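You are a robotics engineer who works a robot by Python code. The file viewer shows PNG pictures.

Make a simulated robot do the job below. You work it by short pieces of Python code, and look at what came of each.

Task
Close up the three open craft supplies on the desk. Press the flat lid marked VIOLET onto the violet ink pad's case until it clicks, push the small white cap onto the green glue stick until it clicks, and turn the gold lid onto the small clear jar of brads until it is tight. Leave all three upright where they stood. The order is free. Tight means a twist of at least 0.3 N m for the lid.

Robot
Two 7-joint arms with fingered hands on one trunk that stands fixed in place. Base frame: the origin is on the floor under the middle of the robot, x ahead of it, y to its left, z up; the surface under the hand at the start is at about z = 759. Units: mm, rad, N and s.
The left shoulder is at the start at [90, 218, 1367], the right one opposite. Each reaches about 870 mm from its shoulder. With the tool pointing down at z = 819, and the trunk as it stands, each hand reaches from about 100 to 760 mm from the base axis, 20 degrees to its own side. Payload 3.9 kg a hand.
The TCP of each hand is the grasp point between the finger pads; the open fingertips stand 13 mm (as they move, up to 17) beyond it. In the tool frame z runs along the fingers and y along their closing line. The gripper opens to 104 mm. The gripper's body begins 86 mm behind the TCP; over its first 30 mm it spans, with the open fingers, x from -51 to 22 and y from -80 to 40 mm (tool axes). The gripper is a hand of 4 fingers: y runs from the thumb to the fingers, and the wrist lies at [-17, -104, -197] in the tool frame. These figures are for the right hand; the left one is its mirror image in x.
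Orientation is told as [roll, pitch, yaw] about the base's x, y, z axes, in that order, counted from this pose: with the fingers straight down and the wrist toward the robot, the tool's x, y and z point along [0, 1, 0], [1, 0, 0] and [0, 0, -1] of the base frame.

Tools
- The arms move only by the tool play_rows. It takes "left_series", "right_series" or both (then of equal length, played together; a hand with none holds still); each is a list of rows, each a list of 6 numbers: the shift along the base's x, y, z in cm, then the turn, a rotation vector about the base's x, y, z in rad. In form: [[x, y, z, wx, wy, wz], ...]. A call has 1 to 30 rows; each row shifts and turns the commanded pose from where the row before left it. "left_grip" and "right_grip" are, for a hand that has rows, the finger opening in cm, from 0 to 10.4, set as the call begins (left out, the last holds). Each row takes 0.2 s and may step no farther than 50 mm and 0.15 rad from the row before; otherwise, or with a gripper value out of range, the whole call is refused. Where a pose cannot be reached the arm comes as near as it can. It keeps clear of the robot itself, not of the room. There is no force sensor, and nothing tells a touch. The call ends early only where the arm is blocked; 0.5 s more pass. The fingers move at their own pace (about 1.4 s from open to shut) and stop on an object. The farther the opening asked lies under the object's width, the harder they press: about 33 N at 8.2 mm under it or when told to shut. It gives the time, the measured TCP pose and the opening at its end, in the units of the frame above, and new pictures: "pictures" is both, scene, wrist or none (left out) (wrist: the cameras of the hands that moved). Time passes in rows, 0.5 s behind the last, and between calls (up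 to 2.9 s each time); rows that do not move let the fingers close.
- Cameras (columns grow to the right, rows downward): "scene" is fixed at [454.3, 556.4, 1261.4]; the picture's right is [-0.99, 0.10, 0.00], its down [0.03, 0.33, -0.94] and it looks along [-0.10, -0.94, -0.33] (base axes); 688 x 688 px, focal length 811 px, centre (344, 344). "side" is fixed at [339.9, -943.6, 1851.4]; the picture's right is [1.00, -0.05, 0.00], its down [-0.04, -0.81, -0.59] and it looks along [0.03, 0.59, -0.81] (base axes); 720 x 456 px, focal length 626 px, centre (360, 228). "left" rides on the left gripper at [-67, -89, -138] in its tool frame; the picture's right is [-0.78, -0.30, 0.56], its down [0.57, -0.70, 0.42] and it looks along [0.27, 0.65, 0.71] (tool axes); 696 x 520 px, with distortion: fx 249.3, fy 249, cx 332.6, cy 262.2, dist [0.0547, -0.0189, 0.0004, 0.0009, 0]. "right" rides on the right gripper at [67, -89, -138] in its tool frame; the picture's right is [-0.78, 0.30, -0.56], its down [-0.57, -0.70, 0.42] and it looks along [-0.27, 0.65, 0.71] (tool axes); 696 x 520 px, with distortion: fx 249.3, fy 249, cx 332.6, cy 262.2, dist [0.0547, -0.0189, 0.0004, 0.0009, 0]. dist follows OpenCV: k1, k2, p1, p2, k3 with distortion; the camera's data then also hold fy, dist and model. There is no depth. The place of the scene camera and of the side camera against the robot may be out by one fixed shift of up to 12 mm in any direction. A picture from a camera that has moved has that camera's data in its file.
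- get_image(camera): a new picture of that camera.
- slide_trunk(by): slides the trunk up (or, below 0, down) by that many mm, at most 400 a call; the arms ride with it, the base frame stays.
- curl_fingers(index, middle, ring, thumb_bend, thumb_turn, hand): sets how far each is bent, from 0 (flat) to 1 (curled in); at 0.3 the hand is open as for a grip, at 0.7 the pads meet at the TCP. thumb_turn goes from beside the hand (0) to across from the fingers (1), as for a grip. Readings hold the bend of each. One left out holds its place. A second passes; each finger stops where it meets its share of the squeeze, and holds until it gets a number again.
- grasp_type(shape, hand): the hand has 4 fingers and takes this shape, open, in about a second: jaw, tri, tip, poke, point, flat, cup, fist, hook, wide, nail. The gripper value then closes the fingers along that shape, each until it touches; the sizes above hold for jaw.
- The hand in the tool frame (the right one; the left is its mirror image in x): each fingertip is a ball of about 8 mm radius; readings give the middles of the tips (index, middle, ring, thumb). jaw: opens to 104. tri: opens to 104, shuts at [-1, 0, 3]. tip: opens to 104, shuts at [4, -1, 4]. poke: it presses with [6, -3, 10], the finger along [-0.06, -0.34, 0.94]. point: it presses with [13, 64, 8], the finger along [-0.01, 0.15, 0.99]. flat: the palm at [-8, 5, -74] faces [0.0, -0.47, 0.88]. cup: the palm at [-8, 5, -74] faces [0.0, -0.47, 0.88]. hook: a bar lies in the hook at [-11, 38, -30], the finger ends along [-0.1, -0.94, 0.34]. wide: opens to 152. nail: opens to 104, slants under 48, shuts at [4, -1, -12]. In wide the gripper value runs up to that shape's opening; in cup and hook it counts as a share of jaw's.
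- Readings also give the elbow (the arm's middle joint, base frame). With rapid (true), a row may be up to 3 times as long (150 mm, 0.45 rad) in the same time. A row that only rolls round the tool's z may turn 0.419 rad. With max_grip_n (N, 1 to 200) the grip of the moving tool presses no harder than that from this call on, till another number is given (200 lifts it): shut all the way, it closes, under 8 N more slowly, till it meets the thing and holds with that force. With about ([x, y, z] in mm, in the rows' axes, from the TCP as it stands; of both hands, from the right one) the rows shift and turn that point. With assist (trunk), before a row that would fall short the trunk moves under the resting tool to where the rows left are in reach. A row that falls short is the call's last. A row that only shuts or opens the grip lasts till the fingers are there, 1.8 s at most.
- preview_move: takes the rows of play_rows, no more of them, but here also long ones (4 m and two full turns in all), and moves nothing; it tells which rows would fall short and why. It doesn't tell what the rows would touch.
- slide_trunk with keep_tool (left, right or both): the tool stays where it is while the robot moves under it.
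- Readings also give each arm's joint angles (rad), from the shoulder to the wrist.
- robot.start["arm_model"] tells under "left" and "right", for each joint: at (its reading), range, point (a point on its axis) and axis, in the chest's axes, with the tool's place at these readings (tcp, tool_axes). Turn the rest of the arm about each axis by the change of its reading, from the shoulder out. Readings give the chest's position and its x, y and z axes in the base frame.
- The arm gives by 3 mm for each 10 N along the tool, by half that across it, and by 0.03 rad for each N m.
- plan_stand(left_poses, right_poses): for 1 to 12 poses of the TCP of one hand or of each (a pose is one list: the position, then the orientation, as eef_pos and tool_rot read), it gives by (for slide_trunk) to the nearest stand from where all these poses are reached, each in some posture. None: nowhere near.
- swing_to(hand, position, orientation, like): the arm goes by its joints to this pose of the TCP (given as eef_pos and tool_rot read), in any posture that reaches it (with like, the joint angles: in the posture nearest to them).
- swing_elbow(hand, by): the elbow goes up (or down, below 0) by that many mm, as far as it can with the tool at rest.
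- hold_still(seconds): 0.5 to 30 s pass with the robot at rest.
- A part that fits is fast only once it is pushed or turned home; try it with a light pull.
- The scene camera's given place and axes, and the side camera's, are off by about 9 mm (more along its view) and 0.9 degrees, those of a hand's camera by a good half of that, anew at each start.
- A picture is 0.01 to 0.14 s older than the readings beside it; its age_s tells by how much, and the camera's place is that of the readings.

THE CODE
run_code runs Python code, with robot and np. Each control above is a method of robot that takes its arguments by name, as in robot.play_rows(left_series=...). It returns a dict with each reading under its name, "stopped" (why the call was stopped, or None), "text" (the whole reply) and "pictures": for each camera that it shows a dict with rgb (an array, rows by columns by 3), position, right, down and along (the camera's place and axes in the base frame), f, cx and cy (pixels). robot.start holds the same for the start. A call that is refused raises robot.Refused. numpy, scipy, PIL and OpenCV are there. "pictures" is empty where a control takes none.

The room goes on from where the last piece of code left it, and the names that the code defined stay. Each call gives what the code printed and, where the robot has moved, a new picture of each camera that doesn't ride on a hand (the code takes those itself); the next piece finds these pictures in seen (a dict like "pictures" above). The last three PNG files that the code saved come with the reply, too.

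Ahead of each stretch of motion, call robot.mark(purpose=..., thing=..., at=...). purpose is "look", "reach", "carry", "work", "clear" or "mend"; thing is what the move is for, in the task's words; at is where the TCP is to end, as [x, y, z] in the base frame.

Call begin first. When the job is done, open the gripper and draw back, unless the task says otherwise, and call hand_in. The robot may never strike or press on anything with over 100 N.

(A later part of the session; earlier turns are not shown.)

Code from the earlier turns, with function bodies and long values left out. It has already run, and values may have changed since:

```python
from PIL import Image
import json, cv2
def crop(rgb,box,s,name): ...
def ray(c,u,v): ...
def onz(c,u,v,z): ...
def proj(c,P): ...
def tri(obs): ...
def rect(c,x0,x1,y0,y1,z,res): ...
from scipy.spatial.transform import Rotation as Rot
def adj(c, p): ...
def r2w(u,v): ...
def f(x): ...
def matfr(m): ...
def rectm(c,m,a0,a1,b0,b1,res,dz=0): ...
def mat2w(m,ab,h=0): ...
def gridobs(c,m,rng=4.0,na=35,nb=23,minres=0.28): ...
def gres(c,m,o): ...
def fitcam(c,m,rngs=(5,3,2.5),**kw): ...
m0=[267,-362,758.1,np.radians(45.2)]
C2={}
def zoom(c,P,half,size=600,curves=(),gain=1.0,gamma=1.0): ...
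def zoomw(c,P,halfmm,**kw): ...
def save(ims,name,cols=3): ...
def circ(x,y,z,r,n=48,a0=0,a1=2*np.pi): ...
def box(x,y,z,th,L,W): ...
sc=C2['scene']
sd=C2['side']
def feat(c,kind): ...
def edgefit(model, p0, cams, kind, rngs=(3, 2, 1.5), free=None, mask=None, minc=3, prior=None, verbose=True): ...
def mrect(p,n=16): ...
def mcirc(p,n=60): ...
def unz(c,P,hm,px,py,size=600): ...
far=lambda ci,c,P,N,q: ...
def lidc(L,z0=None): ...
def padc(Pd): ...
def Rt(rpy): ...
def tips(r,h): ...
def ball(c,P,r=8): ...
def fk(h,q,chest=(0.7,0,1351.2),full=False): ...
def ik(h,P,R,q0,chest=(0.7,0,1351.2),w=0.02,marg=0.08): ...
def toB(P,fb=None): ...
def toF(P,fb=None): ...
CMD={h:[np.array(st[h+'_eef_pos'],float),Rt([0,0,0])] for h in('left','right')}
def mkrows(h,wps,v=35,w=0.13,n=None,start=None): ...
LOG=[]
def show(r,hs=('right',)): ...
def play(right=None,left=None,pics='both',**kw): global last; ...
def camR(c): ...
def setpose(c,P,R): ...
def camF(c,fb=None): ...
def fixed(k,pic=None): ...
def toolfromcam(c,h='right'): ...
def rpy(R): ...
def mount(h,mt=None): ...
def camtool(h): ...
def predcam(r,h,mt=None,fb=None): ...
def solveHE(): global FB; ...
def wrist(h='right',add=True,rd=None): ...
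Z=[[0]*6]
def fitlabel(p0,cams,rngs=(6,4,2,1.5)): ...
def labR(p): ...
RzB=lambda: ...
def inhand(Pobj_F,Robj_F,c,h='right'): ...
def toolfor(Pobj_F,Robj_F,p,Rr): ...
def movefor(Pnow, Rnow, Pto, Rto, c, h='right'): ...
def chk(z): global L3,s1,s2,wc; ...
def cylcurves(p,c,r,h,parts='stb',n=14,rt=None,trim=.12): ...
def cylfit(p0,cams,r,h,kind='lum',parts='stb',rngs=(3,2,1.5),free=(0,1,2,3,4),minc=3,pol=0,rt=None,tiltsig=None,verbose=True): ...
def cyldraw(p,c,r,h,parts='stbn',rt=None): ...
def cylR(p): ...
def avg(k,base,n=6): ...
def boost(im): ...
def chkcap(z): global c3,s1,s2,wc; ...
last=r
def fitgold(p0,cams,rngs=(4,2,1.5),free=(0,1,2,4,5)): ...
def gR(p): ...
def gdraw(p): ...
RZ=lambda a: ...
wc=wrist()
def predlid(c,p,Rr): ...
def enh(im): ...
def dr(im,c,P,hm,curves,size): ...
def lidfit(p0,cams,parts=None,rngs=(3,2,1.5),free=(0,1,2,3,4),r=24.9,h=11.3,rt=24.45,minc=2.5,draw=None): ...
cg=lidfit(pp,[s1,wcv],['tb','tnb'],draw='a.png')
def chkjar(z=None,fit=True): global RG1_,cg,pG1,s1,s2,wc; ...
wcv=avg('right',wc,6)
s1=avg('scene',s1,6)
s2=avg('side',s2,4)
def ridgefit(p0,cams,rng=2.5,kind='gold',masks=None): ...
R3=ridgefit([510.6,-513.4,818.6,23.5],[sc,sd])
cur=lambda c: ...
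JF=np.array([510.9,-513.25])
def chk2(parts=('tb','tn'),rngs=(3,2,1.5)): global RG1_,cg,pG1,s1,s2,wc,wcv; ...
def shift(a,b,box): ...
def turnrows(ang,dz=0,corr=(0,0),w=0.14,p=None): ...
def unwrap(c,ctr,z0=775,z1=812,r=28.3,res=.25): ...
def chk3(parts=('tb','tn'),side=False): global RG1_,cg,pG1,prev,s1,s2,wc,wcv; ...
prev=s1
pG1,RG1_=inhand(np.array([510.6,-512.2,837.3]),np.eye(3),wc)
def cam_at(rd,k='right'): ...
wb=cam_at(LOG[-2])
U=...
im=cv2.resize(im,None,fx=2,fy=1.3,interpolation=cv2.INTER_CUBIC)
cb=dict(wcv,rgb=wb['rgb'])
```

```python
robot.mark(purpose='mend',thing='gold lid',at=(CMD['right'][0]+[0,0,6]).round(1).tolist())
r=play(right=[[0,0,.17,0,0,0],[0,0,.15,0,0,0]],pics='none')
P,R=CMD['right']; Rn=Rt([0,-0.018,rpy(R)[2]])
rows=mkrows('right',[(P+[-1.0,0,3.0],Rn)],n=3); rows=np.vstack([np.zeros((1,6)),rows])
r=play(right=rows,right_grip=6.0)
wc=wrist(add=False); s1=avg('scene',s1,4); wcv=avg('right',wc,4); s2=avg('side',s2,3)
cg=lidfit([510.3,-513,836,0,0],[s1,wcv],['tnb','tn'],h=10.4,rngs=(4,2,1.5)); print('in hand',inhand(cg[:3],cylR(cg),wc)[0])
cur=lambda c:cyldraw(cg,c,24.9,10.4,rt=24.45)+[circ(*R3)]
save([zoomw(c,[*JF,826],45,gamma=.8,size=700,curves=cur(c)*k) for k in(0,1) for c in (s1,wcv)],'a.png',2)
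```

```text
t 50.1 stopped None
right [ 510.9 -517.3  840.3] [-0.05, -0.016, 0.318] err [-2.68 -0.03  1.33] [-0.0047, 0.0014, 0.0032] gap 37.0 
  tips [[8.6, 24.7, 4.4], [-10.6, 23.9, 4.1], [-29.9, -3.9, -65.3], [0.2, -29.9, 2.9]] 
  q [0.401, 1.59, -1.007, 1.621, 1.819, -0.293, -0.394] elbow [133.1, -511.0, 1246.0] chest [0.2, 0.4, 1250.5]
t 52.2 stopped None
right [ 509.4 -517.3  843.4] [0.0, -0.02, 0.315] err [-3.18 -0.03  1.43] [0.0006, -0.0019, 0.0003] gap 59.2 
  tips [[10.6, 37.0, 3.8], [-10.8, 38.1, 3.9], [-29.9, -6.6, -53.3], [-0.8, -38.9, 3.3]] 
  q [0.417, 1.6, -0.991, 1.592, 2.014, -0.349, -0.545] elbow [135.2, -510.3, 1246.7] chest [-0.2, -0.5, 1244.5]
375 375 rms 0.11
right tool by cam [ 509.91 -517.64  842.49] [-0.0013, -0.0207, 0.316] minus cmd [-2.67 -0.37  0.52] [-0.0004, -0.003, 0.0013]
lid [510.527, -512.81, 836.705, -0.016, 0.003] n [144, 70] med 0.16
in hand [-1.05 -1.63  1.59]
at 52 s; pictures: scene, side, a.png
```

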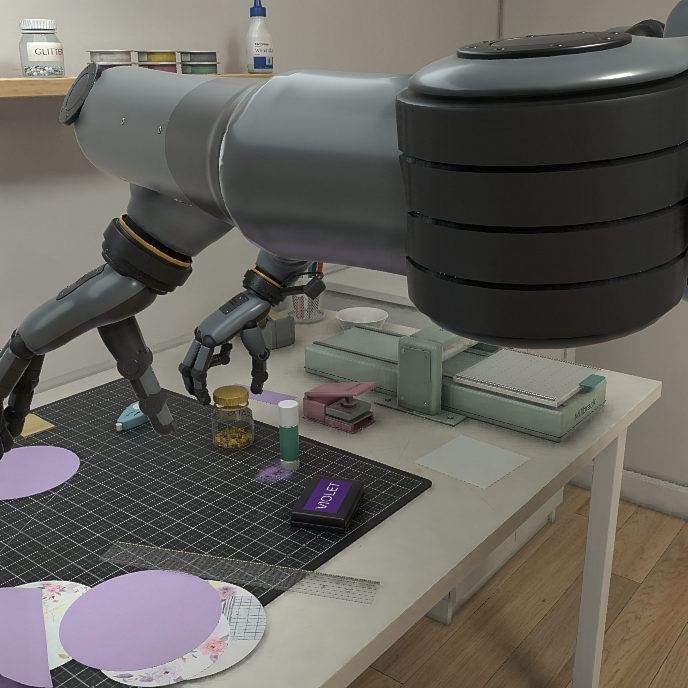

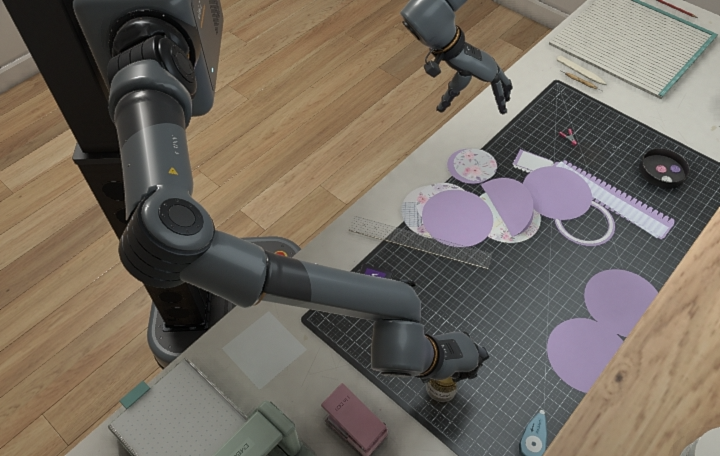

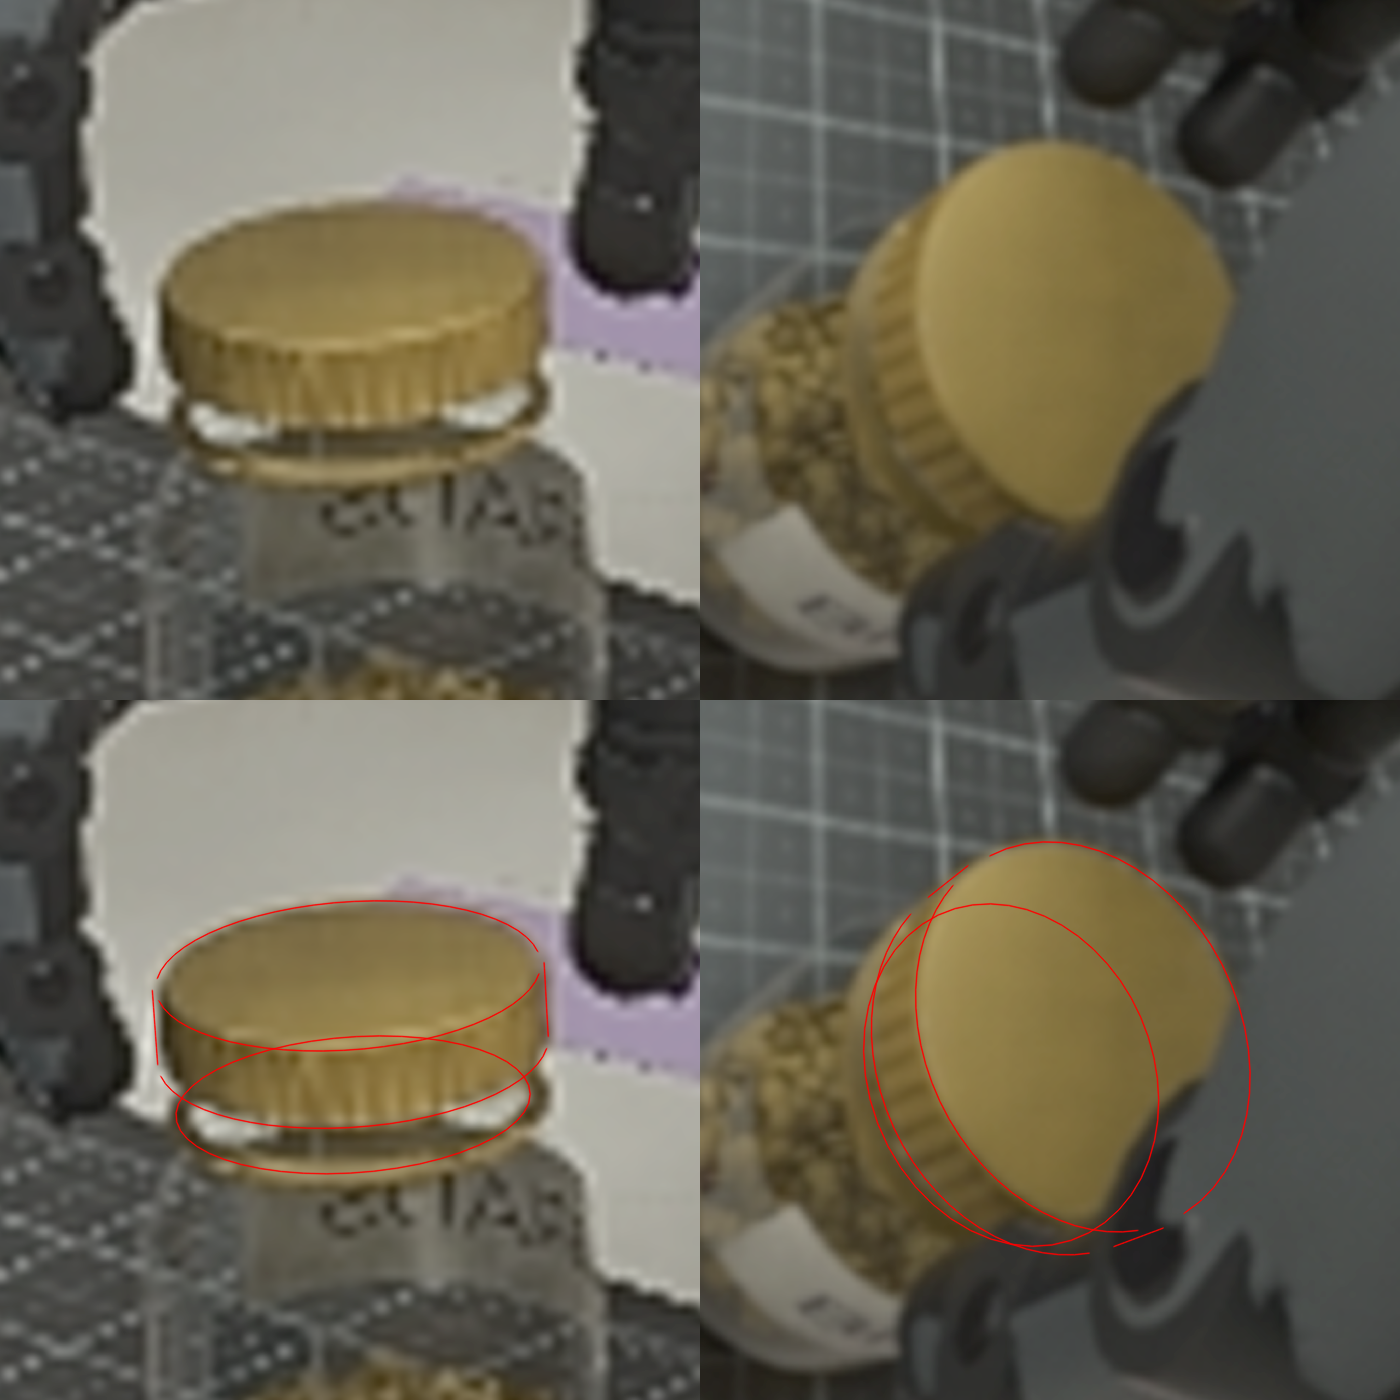

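```python
robot.mark(purpose='work',thing='gold lid',at=(CMD['right'][0]+[0,0,-5]).round(1).tolist())
r=play(right=[[-.05,-.06,0.03,0,0,0]]+Z*2,right_grip=0,max_grip_n=13)
wc=wrist(add=False)
pG1,RG1_=inhand(np.array([510.3,-512.8,836.7]),np.eye(3),wc); print(pG1)
prev=fixed('scene')
r=play(right=[[0,0,-.25,0,0,0]]*2+turnrows(-np.radians(40),dz=-0.5,corr=(-0.8,0)).tolist())
chk3()
def lab(cs,ctr):
    im=np.vstack([unwrap(c,ctr) for c in cs]); im=cv2.resize(im,None,fx=2,fy=1.3,interpolation=cv2.INTER_CUBIC)
    for a in range(0,360,30): cv2.line(im,(a*4,0),(a*4,im.shape[0]),(255,0,0),1); cv2.putText(im,str(a),(a*4+2,14),0,.5,(255,255,0))
    Image.fromarray(im).save('b.png')
lab([cam_at(LOG[-2]),wcv,s1],[510.1,-512.8])
```

```text
t 54.1 stopped None
right [ 510.  -517.8  842.4] [0.002, -0.02, 0.315] err [-2.08  0.07  0.13] [0.0025, -0.0013, 0.0003] gap 40.7 
  tips [[9.7, 28.0, 3.8], [-10.5, 27.8, 2.3], [-30.7, -6.8, -61.6], [0.3, -31.0, 2.1]] 
  q [0.415, 1.6, -0.986, 1.588, 2.019, -0.353, -0.55] elbow [135.2, -510.3, 1246.7] chest [-0.1, -0.4, 1244.5]
383 383 rms 0.114
right tool by cam [ 510.17 -518.67  843.15] [-0.0004, -0.0206, 0.3153] minus cmd [-1.91 -0.8   0.88] [0.0004, -0.0026, 0.0006]
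[ 0.09 -1.78  2.24]
t 56.4 stopped None
right [ 510.  -518.9  841.5] [0.001, -0.022, -0.38] err [-1.18  0.16  4.73] [-0.0006, -0.0041, 0.0034] gap 40.1 
  tips [[9.7, 28.0, 3.8], [-10.5, 27.8, 2.3], [-30.3, -3.7, -64.3], [0.3, -31.0, 2.1]] 
  q [0.049, 1.503, -0.721, 1.738, 0.504, -0.531, 1.326] elbow [99.0, -509.5, 1209.4] chest [-0.7, 1.3, 1246.1]
304 303 rms 0.103
right tool by cam [ 510.51 -519.29  840.74] [-0.0005, -0.0223, -0.3806] minus cmd [-0.67 -0.23  3.97] [-0.002, -0.0038, 0.0028]
pred [510.742, -512.244, 834.286, -0.001, -0.002]
lid [511.765, -513.312, 836.323, -0.011, -0.002] n [85, 64] med 0.17
in hand [-0.53 -0.39  0.24]
384 384 rms 0.115
at 56 s; pictures: scene, side, a.png, b.png
```

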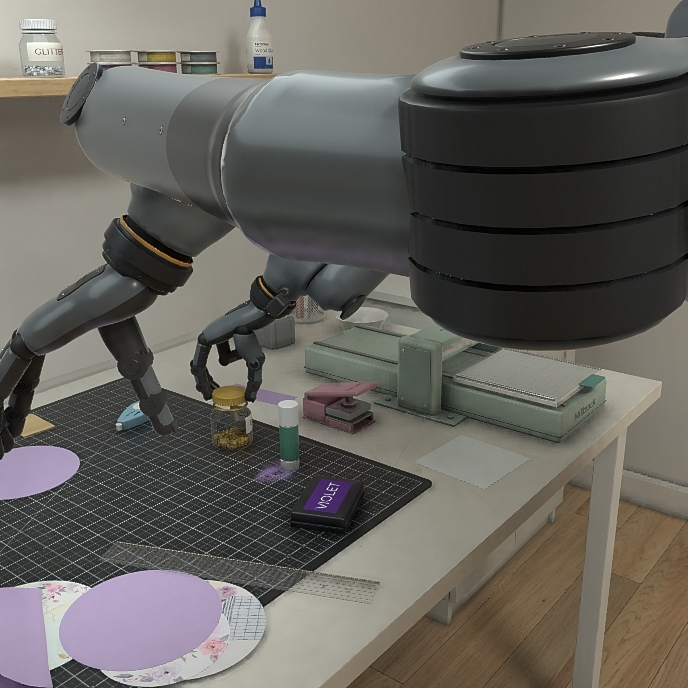

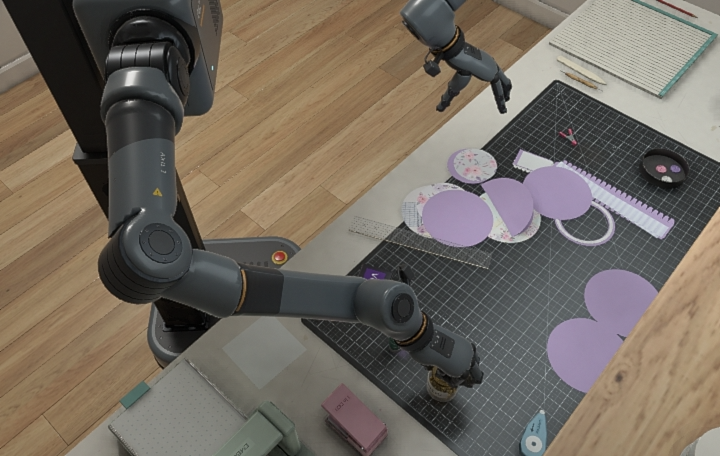

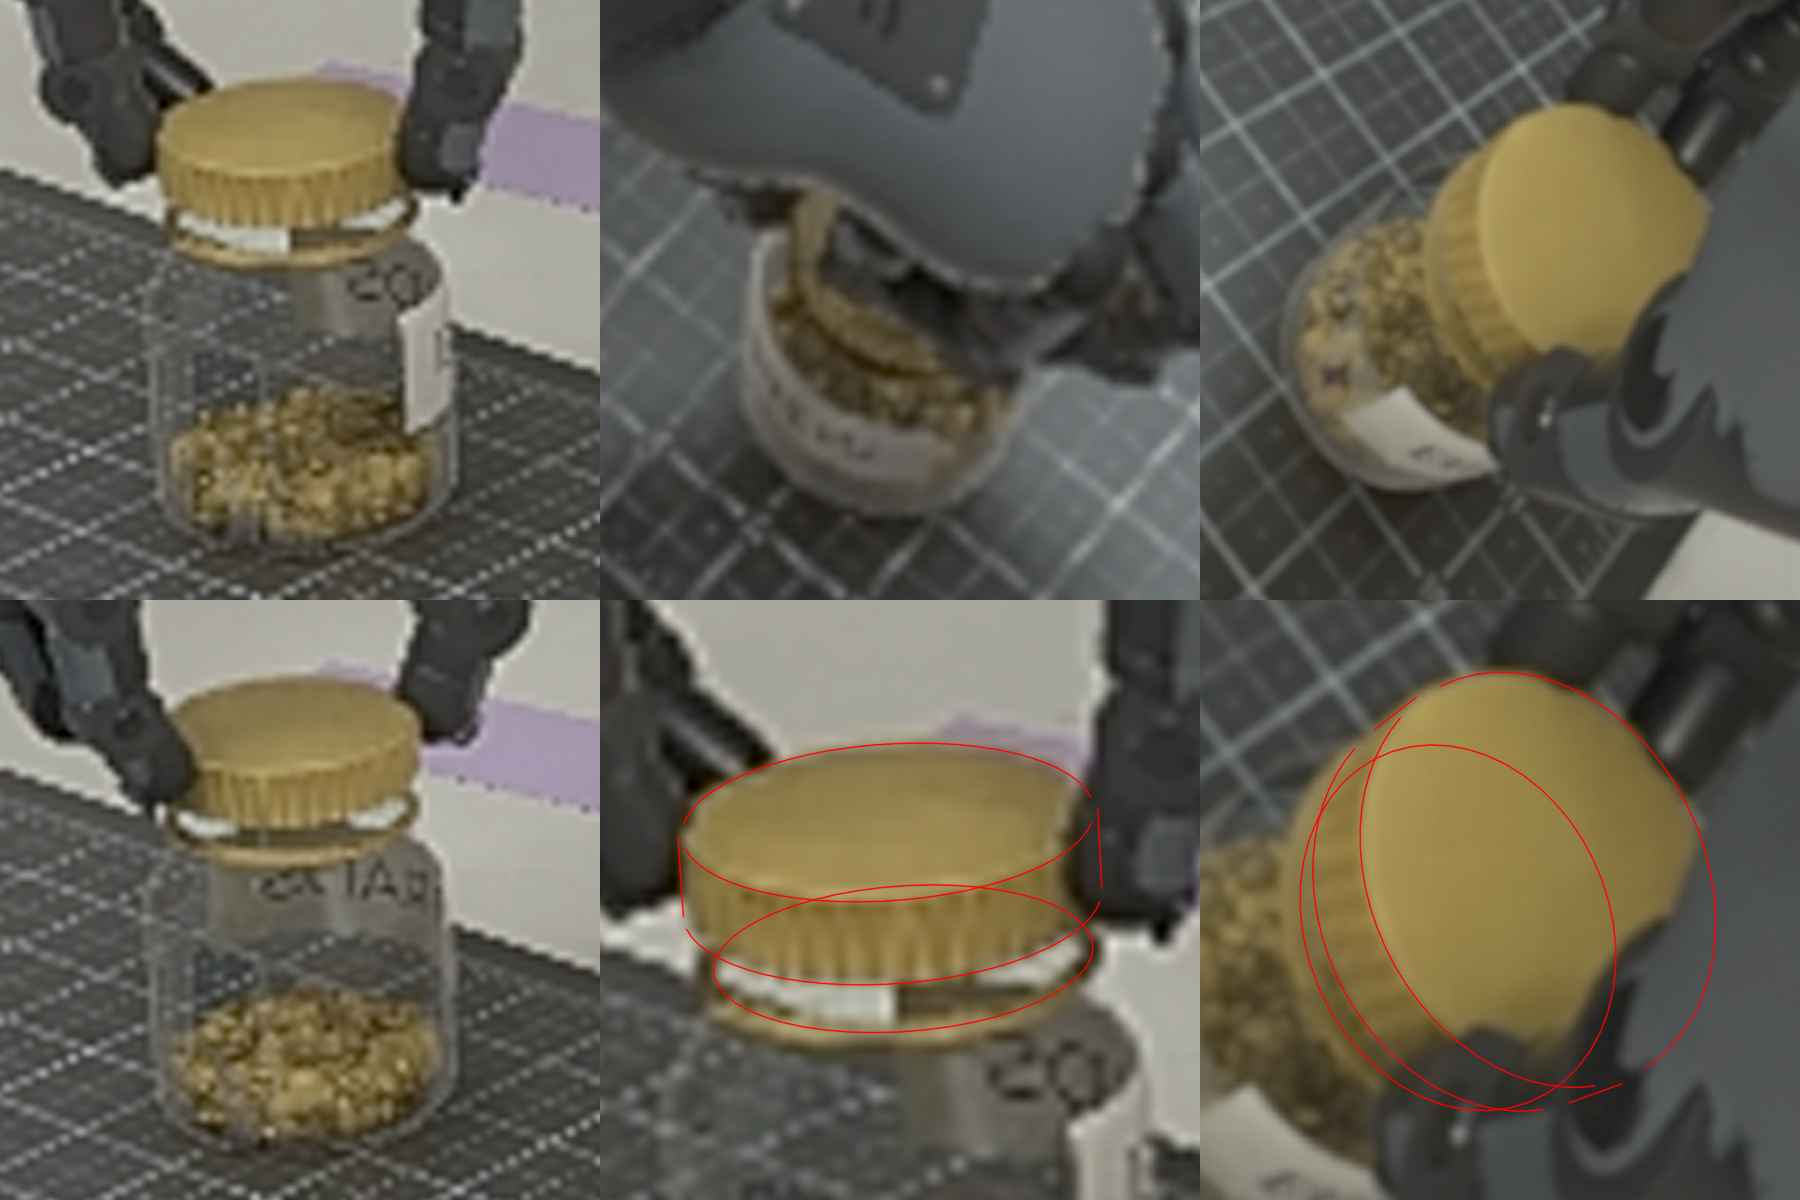

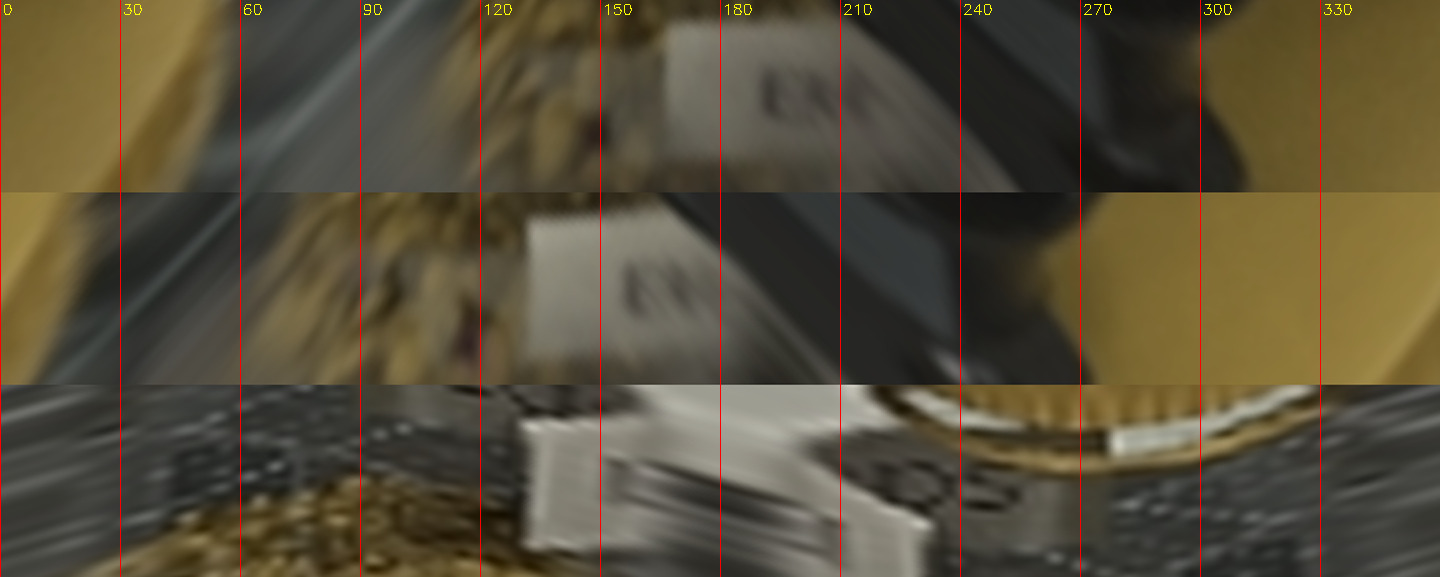

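```python
def toolview(rd,k,x,h='right',y0=-130,y1=90,z0=-170,z1=30,res=.3,g=.6):
    c=dict(C2[k],rgb=rd['pictures'][k]['rgb']); P=np.array(rd[h+'_eef_pos']);R=Rt(rd[h+'_tool_rot'])
    Y,Zz=np.meshgrid(np.arange(y0,y1,res),np.arange(z0,z1,res))
    W=toF(P+np.stack([np.full(Y.size,x),Y.ravel(),Zz.ravel()],1)@R.T); uv=proj(c,W).astype(np.float32)
    im=cv2.remap(c['rgb'],uv[:,0].reshape(Y.shape),uv[:,1].reshape(Y.shape),cv2.INTER_CUBIC); im=(255*(im/255.)**g).astype(np.uint8)
    for y in range(-120,y1,20): cv2.line(im,(int((y-y0)/res),0),(int((y-y0)/res),im.shape[0]),(255,0,0) if y==0 else (0,160,255),1); cv2.putText(im,str(y),(int((y-y0)/res)+2,12),0,.4,(255,0,0))
    for z in range(-160,z1,20): cv2.line(im,(0,int((z-z0)/res)),(im.shape[1],int((z-z0)/res)),(255,0,0) if z==0 else (0,160,255),1); cv2.putText(im,str(z),(2,int((z-z0)/res)-2),0,.4,(255,0,0))
    return im
rd=[x for x in LOG if abs(x['time']-16.8)<.05][0]; rd2=[x for x in LOG if abs(x['time']-52.2)<.05][0]
save([toolview(rd,'scene',8),toolview(rd,'scene',-32),toolview(rd2,'scene',8),toolview(rd2,'scene',-32)],'a.png',2)
ch=tuple(last['chest position'])
def Rleft(psi,phi):
    h=np.array([np.cos(psi),np.sin(psi),0]); k=np.array([0,0,1.])
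    z=h*np.cos(phi)-k*np.sin(phi); x=-h*np.sin(phi)-k*np.cos(phi); return np.stack([x,np.cross(z,x),z],1)
qL=np.array(last['left_joint angles'])
for X,Y in[(520,-240),(500,-220),(540,-260),(480,-260)]:
    for psi in(-90,-70,-50):
        q=qL.copy(); Rg=Rleft(np.radians(psi),np.radians(5)); P0l,R0l=CMD['left']; rv=Rot.from_matrix(Rg@R0l.T).as_rotvec()
        for t in np.linspace(.1,1,10): q,e=ik('left',P0l+t*(np.array([X,Y,846])-P0l),Rot.from_rotvec(t*rv).as_matrix()@R0l,q,ch)
        F=fk('left',q,ch,True); print(X,Y,psi,q,e.round(1),'elbow',F[2][3].round(),'wrist',F[2][5].round())
```

```text
520 -240 -90 [ 0.59  0.1  -1.01  0.9  -2.78 -0.33 -1.4 ] 0.0 elbow [ 249.  211. 1013.] wrist [416. -43. 846.]
520 -240 -70 [ 1.75 -0.32 -2.3   1.23 -2.78  1.11  0.87] 60.9 elbow [ 312.   33. 1234.] wrist [ 341. -113.  922.]
520 -240 -50 [ 1.58 -0.32 -2.19  1.11 -2.78  1.3   0.75] 43.0 elbow [ 311.   43. 1196.] wrist [ 318. -143.  905.]
500 -220 -90 [ 0.51  0.18 -1.    1.06 -2.78 -0.29 -1.44] 0.0 elbow [ 231.  239. 1001.] wrist [396. -23. 846.]
500 -220 -70 [ 1.78 -0.32 -2.31  1.34 -2.78  1.2   0.93] 59.4 elbow [ 311.   31. 1240.] wrist [319. -96. 919.]
500 -220 -50 [ 1.59 -0.32 -2.22  1.2  -2.78  1.39  0.81] 37.5 elbow [ 311.   43. 1198.] wrist [ 297. -128.  898.]
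540 -260 -90 [ 0.69 -0.   -1.02  0.71 -2.78 -0.39 -1.36] 0.0 elbow [ 266.  176. 1030.] wrist [436. -63. 846.]
540 -260 -70 [ 1.72 -0.32 -2.29  1.12 -2.78  1.01  0.81] 63.1 elbow [ 312.   35. 1227.] wrist [ 362. -130.  927.]
540 -260 -50 [ 1.57 -0.32 -2.17  1.03 -2.78  1.21  0.69] 49.7 elbow [ 310.   44. 1193.] wrist [ 339. -157.  913.]
480 -260 -90 [ 0.48  0.07 -0.98  1.   -2.78 -0.28 -1.53] 0.0 elbow [220. 208. 995.] wrist [376. -63. 846.]
480 -260 -70 [ 1.76 -0.32 -2.22  1.3  -2.78  1.16  0.81] 63.9 elbow [ 310.   31. 1238.] wrist [ 306. -127.  930.]
480 -260 -50 [ 1.59 -0.32 -2.11  1.19 -2.78  1.36  0.7 ] 52.5 elbow [ 310.   41. 1199.] wrist [ 284. -156.  917.]
at 56 s; pictures: a.png
```

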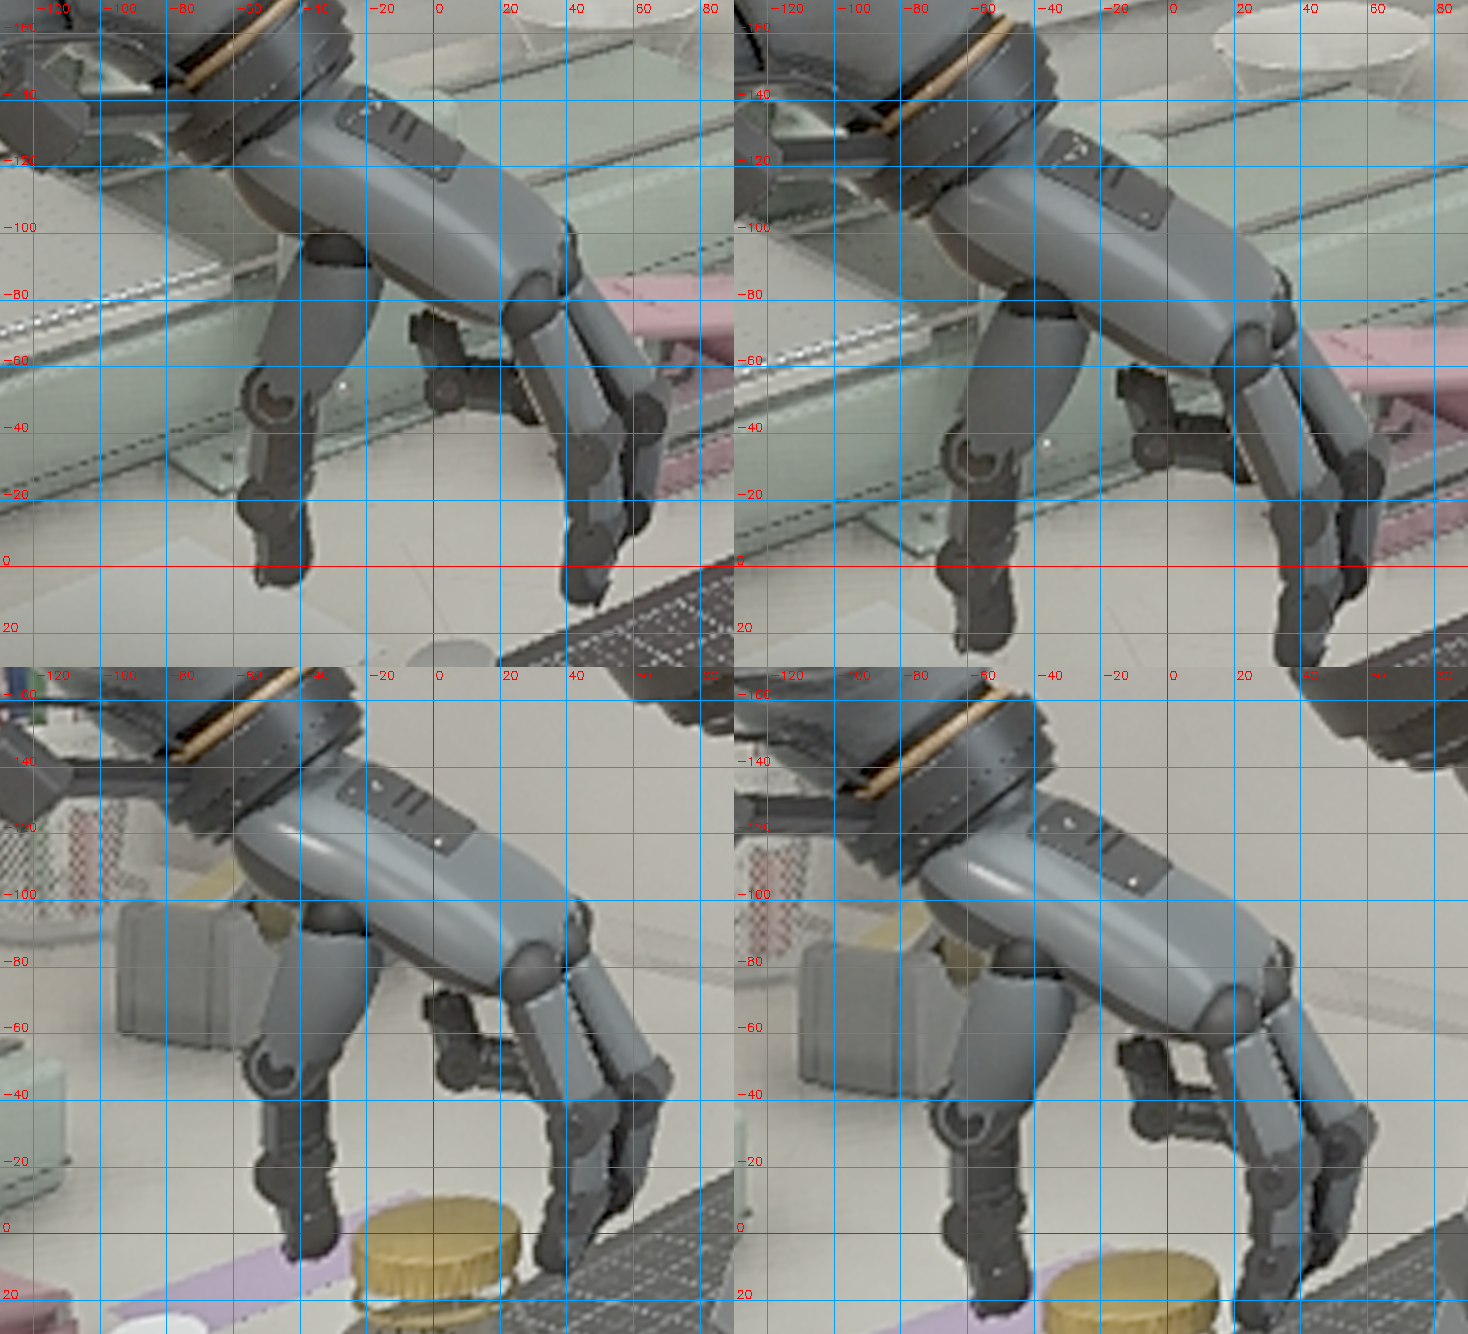

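```python
for X,Y in[(520,-240),(500,-220)]:
  for psi in(-100,-90,-80,-70):
    Rg=Rleft(np.radians(psi),np.radians(5)); Pg=np.array([X,Y,846.]); Pp=Pg-Rg[:,2]*85
    rows=mkrows('left',[(Pp+[0,0,10],Rg),(Pg,Rg)],v=35,w=.14)
    pv=robot.preview_move(left_series=rows.tolist()); print(X,Y,psi,len(rows),pv['text'][:420].replace('\n',' | '))
q0=np.array(last['right_joint angles'])
for X,Y in[(520,-240),(500,-220)]:
    out=[];qq,e=ik('right',[X,Y,906],Rt([0,0,-.6]),q0,ch)
    for sgn in(1,-1):
        q=qq
        for y in range(0,260,10):
            q2,e=ik('right',[X,Y,906],Rt([0,0,-.6+np.radians(sgn*y)]),q,ch)
            if e>1: break
            q=q2
        out.append((sgn*(y-10)-34,q.round(2),fk('right',q,ch,True)[2][3].round(0)))
    print(X,Y,out)
```

```text
520 -240 -100 19 every row is in reach | left fingertips at the last pose, as now bent (base frame): [[577.0, -254.0, 858.0], [579.0, -254.0, 835.0], [580.0, -248.0, 812.0], [461.0, -231.0, 846.0]]
520 -240 -90 19 every row is in reach | left fingertips at the last pose, as now bent (base frame): [[579.0, -244.0, 858.0], [580.0, -243.0, 835.0], [580.0, -237.0, 811.0], [460.0, -241.0, 846.0]]
520 -240 -80 19 every row is in reach | left fingertips at the last pose, as now bent (base frame): [[579.0, -234.0, 858.0], [580.0, -233.0, 835.0], [579.0, -227.0, 812.0], [461.0, -252.0, 846.0]]
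520 -240 -70 19 every row is in reach | left fingertips at the last pose, as now bent (base frame): [[577.0, -224.0, 858.0], [577.0, -223.0, 835.0], [575.0, -217.0, 811.0], [464.0, -262.0, 846.0]]
500 -220 -100 19 every row is in reach | left fingertips at the last pose, as now bent (base frame): [[557.0, -234.0, 858.0], [558.0, -234.0, 835.0], [559.0, -228.0, 812.0], [441.0, -211.0, 846.0]]
500 -220 -90 19 every row is in reach | left fingertips at the last pose, as now bent (base frame): [[559.0, -224.0, 858.0], [560.0, -223.0, 835.0], [560.0, -217.0, 811.0], [440.0, -221.0, 846.0]]
500 -220 -80 19 every row is in reach | left fingertips at the last pose, as now bent (base frame): [[559.0, -214.0, 858.0], [559.0, -213.0, 835.0], [558.0, -207.0, 812.0], [441.0, -232.0, 846.0]]
500 -220 -70 19 every row is in reach | left fingertips at the last pose, as now bent (base frame): [[557.0, -204.0, 858.0], [557.0, -203.0, 835.0], [555.0, -197.0, 811.0], [444.0, -242.0, 846.0]]
520 -240 [(206, array([ 1.17,  0.87, -1.36,  1.56,  1.61, -1.93, -2.82]), array([ 329., -372., 1206.])), (-94, array([ 1.03,  0.97, -1.34,  1.9 ,  1.04, -1.93,  2.8 ]), array([ 300., -404., 1186.]))]
500 -220 [(206, array([ 1.16,  0.88, -1.35,  1.65,  1.63, -1.93, -2.74]), array([ 327., -375., 1204.])), (-94, array([ 1.07,  0.96, -1.4 ,  1.97,  1.1 , -1.93,  2.9 ]), array([ 306., -400., 1195.]))]
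at 56 s; pictures: scene, side
```

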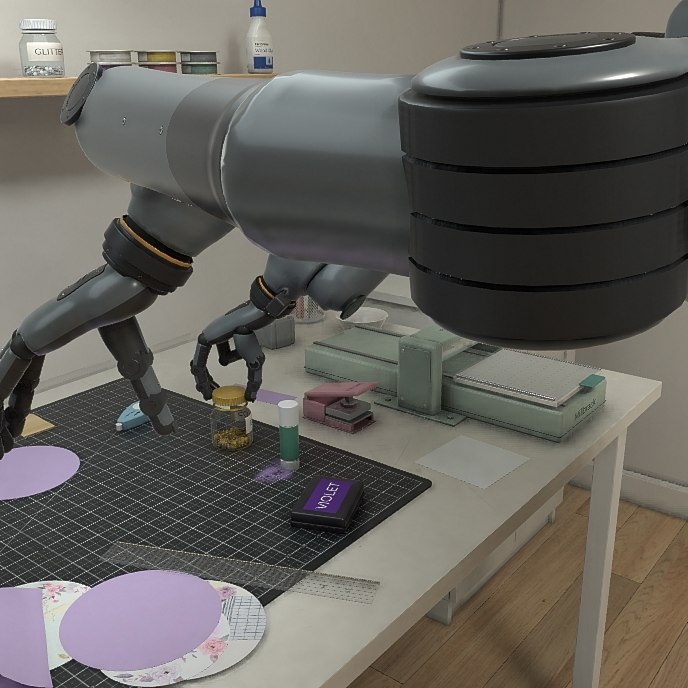

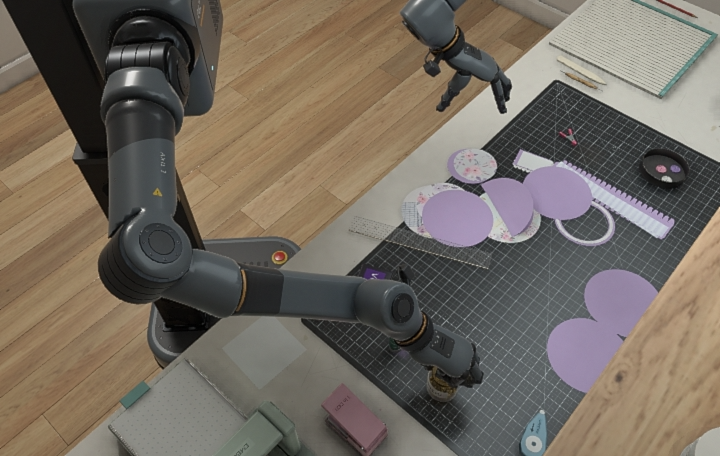

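```python
PJb=toB([511.2,-513.2,0]); yaw=rpy(CMD['right'][1])[2]
RB=Rt([0.13,-0.015,yaw]); GB=np.r_[PJb[:2],810.0]-RB@[-0.3,-0.5,3.5]*[1,1,0]+[1.3,0.3,-0.3]
robot.mark(purpose='reach',thing='small clear jar of brads',at=GB.round(1).tolist())
r=play(right=[[0,0,.22,0,0,0],[0,0,.2,0,0,0]],pics='none')
P,R=CMD['right']
rows=mkrows('right',[(np.r_[GB[:2],P[2]-8],Rt([0.08,-0.015,yaw])),(GB,RB)],v=8)
r=play(right=np.vstack([np.zeros((2,6)),rows]),right_grip=7.4,max_grip_n=18)
wc=wrist(); s1=avg('scene',s1,3); wcv=avg('right',wc,3); s2=fixed('side')
cg=lidfit([511.2,-513.2,836.7,0,0],[s1,wcv],['tnb','tn'],h=10.4,rngs=(4,2,1.5)); print('in hand',inhand(cg[:3],cylR(cg),wc)[0],inhand(cg[:3]-[0,0,34.6],cylR(cg),wc)[0])
save([zoomw(c,[*JF,810],70,gamma=.7) for c in (s1,s2,wcv)],'a.png')
```

```text
t 57.1 stopped None
right [ 509.8 -519.4  842.8] [-0.002, -0.019, -0.38] err [-1.38 -0.34  1.83] [-0.0022, -0.0002, 0.0034] gap 40.1 
  tips [[9.7, 28.0, 3.8], [-10.5, 27.8, 2.3], [-30.3, -3.7, -64.3], [0.3, -31.0, 2.1]] 
  q [0.047, 1.51, -0.719, 1.747, 0.51, -0.536, 1.328] elbow [98.3, -509.4, 1208.0] chest [0.5, 0.4, 1245.5]
t 60.0 stopped None
right [ 510.6 -519.3  809.3] [0.127, -0.015, -0.384] err [-0.45  0.24 -0.4 ] [-0.0028, 0.0011, -0.0006] gap 76.0 
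  tips [[11.1, 45.3, 4.7], [-10.4, 45.4, 3.8], [-29.7, -7.0, -53.6], [0.2, -45.1, 3.7]] 
  q [0.031, 1.431, -0.728, 1.634, 0.552, -0.372, 1.302] elbow [95.6, -504.8, 1188.8] chest [0.5, 0.3, 1245.6]
309 309 rms 0.11
FB [-1.0706, -5.8395, 4.2257, -0.0029] mnt [2.2015, 1.1844, -5.241, 0.0006, 0.0013, 0.0016] cost 41.4 186
right tool by cam [ 510.24 -519.3   810.04] [0.1286, -0.0136, -0.3832] minus cmd [-0.81  0.24  0.34] [-0.0008, 0.0018, 0.0002]
lid [511.01, -512.944, 836.647, -0.017, 0.002] n [144, 60] med 0.14
in hand [  3.7   -0.37 -30.61] [-0.74 -0.84  3.7 ]
at 60 s; pictures: scene, side, a.png
```

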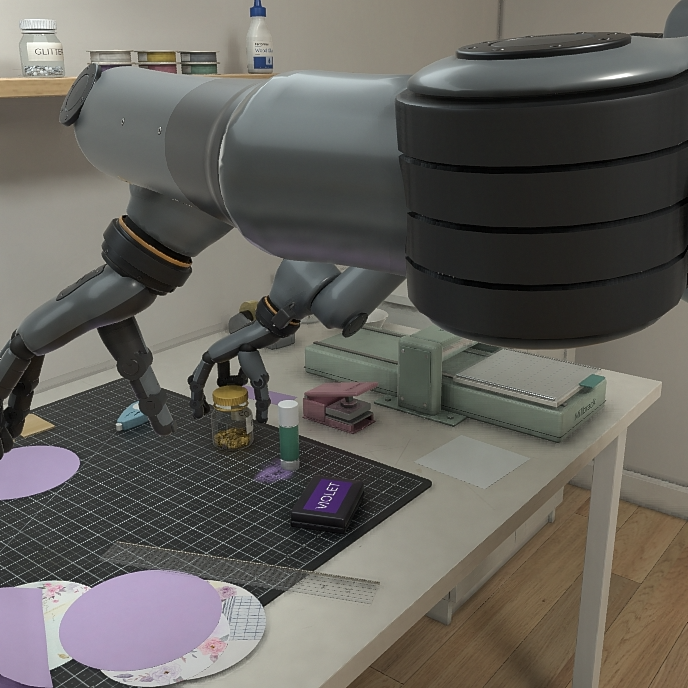

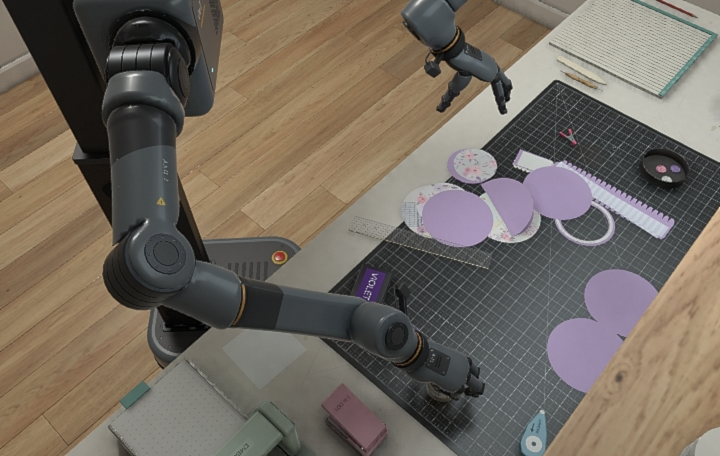

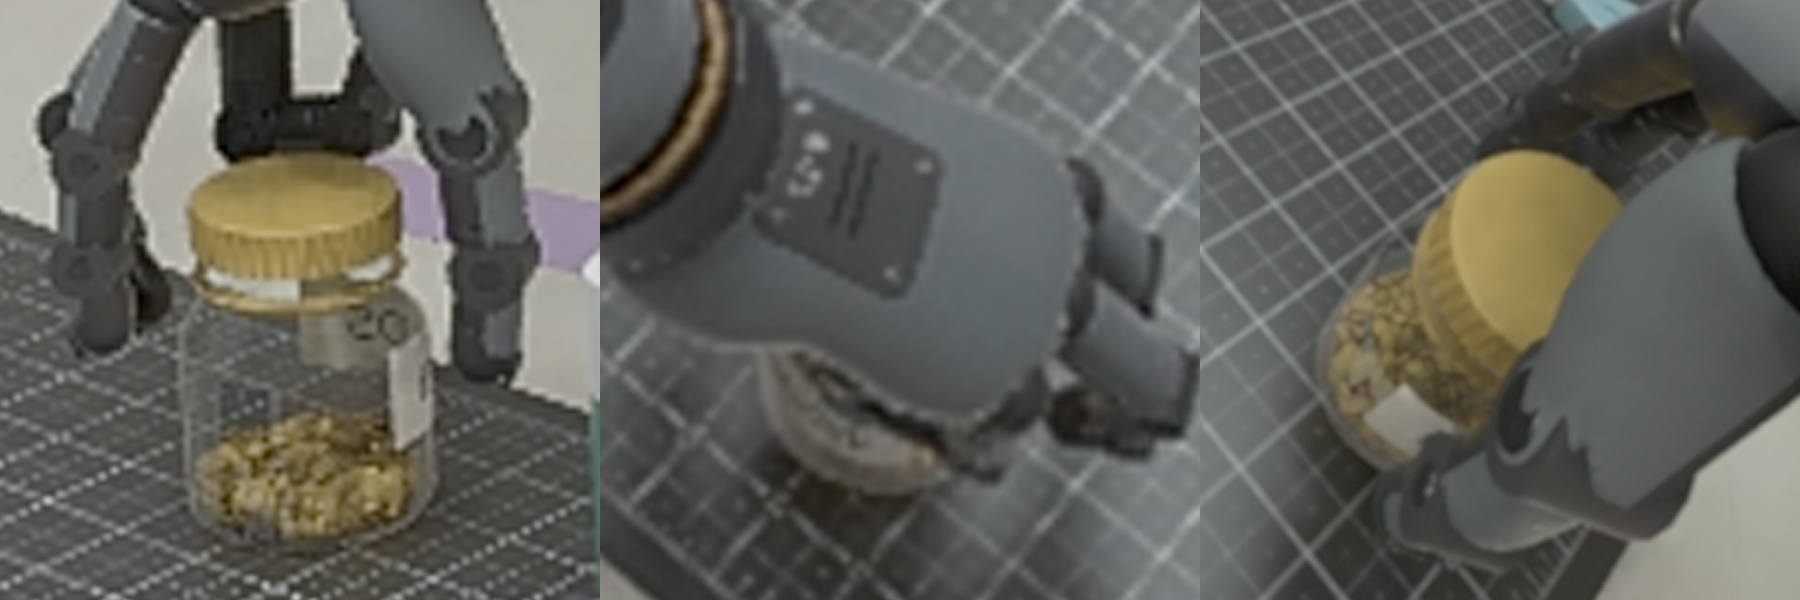

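```python
r=play(right=Z,right_grip=0,max_grip_n=18,pics='none')
r=robot.grasp_type(shape='tri',hand='left'); last=r; show(r,('right','left'))
wc=wrist(add=False); s1=avg('scene',s1,3); wcv=avg('right',wc,3); s2=fixed('side')
cg=lidfit(cg,[s1,wcv],['tnb','tn'],h=10.4,rngs=(4,2,1.5)); pJ,RJ=inhand(cg[:3],np.eye(3),wc); print('in hand',pJ)
save([zoomw(c,[*JF,810],70,gamma=.7) for c in (s1,s2,wcv)],'a.png')
PSI=np.radians(-72); YH=np.radians(-75); HB=np.array([520,-245,827.])   # jar's bottom at the holding place (base)
Pn,Rn=movefor(cg[:3],np.eye(3),toF(HB+[0,0,78.6]),RZ(YH-yaw),wc); print(Pn,rpy(Rn))
Pc,Rc_=CMD['right']; dY=YH-yaw
wR=[(Pc+[0,0,22],Rc_),(np.r_[Pc[:2]+[10,30],Pn[2]-4],RZ(.12*dY)@Rc_),(np.r_[Pc[:2]*.45+Pn[:2]*.55+[15,0],Pn[2]],RZ(.55*dY)@Rc_),(Pn,Rn)]
RL_=Rleft(PSI,np.radians(5)); GLp=HB+[0,0,22]-RL_[:,2]*2.5; PL0=GLp-RL_[:,2]*85
rowsR=mkrows('right',wR,n=18); rowsL=mkrows('left',[(PL0,RL_)],n=18)
print(np.hstack([np.cumsum(rowsR,0)[:,:3]*10+Pc,np.cumsum(rowsL,0)[:,:3]*10+CMD['left'][0]]).round(), np.linalg.norm(rowsL[:,3:],axis=1).max(),np.linalg.norm(rowsR[:,:3],axis=1).max())
print(robot.preview_move(right_series=rowsR.tolist(),left_series=rowsL.tolist())['text'])
```

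```text
t 61.5 stopped None
right [ 510.4 -519.6  809.5] [0.127, -0.015, -0.384] err [-0.65 -0.06 -0.2 ] [-0.0028, 0.0011, -0.0006] gap 52.4 
  tips [[9.5, 31.5, 3.4], [-10.7, 32.0, 3.6], [-29.7, -7.0, -53.6], [-1.0, -37.8, 3.1]] 
  q [0.03, 1.431, -0.728, 1.634, 0.55, -0.372, 1.302] elbow [95.6, -504.8, 1188.8] chest [0.4, 0.3, 1245.6]
t 62.4 stopped None
right [ 510.4 -519.6  809.8] [0.127, -0.015, -0.384] err [-0.65 -0.06  0.1 ] [-0.0028, 0.0011, -0.0006] gap 46.5 
  tips [[9.9, 31.1, 3.7], [-10.6, 30.5, 4.1], [-29.0, -7.2, -61.9], [-0.7, -35.3, 2.9]] 
  q [0.03, 1.431, -0.728, 1.634, 0.55, -0.372, 1.304] elbow [95.6, -504.8, 1188.8] chest [0.3, 0.4, 1245.6]
left [ 603.5  -51.3 1006.1] [0.0, 0.0, -0.001] err [-0.8 -1.7  1.6] [0.0, 0.0, -0.001] gap 103.9 
  tips [[-12.0, 59.2, 3.0], [10.8, 60.0, 3.9], [29.6, -8.1, -48.6], [0.2, -60.3, 0.9]] 
  q [1.354, 0.579, -1.178, 1.461, -2.283, 1.332, -1.953] elbow [370.0, 285.2, 1231.4] chest [0.3, 0.4, 1245.6]
304 304 rms 0.105
right tool by cam [ 510.02 -519.33  810.16] [0.1281, -0.0142, -0.3838] minus cmd [-1.02  0.21  0.46] [-0.0014, 0.0015, -0.0004]
lid [510.422, -512.67, 836.569, -0.014, 0.0] n [144, 58] med 0.13
in hand [  3.8   -0.82 -30.42]
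[ 521.46 -246.38  874.51] [ 0.13 -0.01 -1.31]
[[ 511. -520.  817.  601.  -53. 1000.]
 [ 511. -520.  826.  596.  -58.  994.]
 [ 511. -519.  837.  591.  -63.  987.]
 [ 514. -512.  851.  585.  -69.  979.]
 [ 518. -501.  865.  578.  -76.  970.]
 [ 522. -487.  871.  571.  -83.  961.]
 [ 524. -469.  872.  564.  -90.  951.]
 [ 527. -446.  873.  556.  -98.  941.]
 [ 529. -420.  874.  549. -106.  931.]
 [ 531. -394.  874.  541. -114.  920.]
 [ 532. -370.  875.  533. -121.  910.]
 [ 531. -347.  875.  526. -129.  900.]
 [ 531. -326.  875.  519. -136.  891.]
 [ 529. -306.  875.  512. -143.  882.]
 [ 527. -287.  875.  506. -149.  874.]
 [ 525. -271.  875.  501. -154.  867.]
 [ 523. -257.  875.  497. -158.  861.]
 [ 521. -246.  875.  493. -162.  857.]] 0.10461661162630163 2.62551501555727
left hand would fall short: row 10, 11, 12, 13 (row 10: joint 5 at its end (1 is at the shoulder); short by 10.0 mm and 0.07 rad; another posture of the arm reaches the last pose; with assist the robot looks for a place from which the rows are in reach)
left fingertips at the last pose, as now bent (base frame): [[550.0, -148.0, 869.0], [551.0, -147.0, 846.0], [469.0, -116.0, 831.0], [436.0, -182.0, 857.0]]
right fingertips at the last pose, as now bent (base frame): [[537.0, -274.0, 873.0], [517.0, -278.0, 870.0], [481.0, -249.0, 933.0], [510.0, -213.0, 872.0]]
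at 62 s; pictures: scene, side, a.png
```

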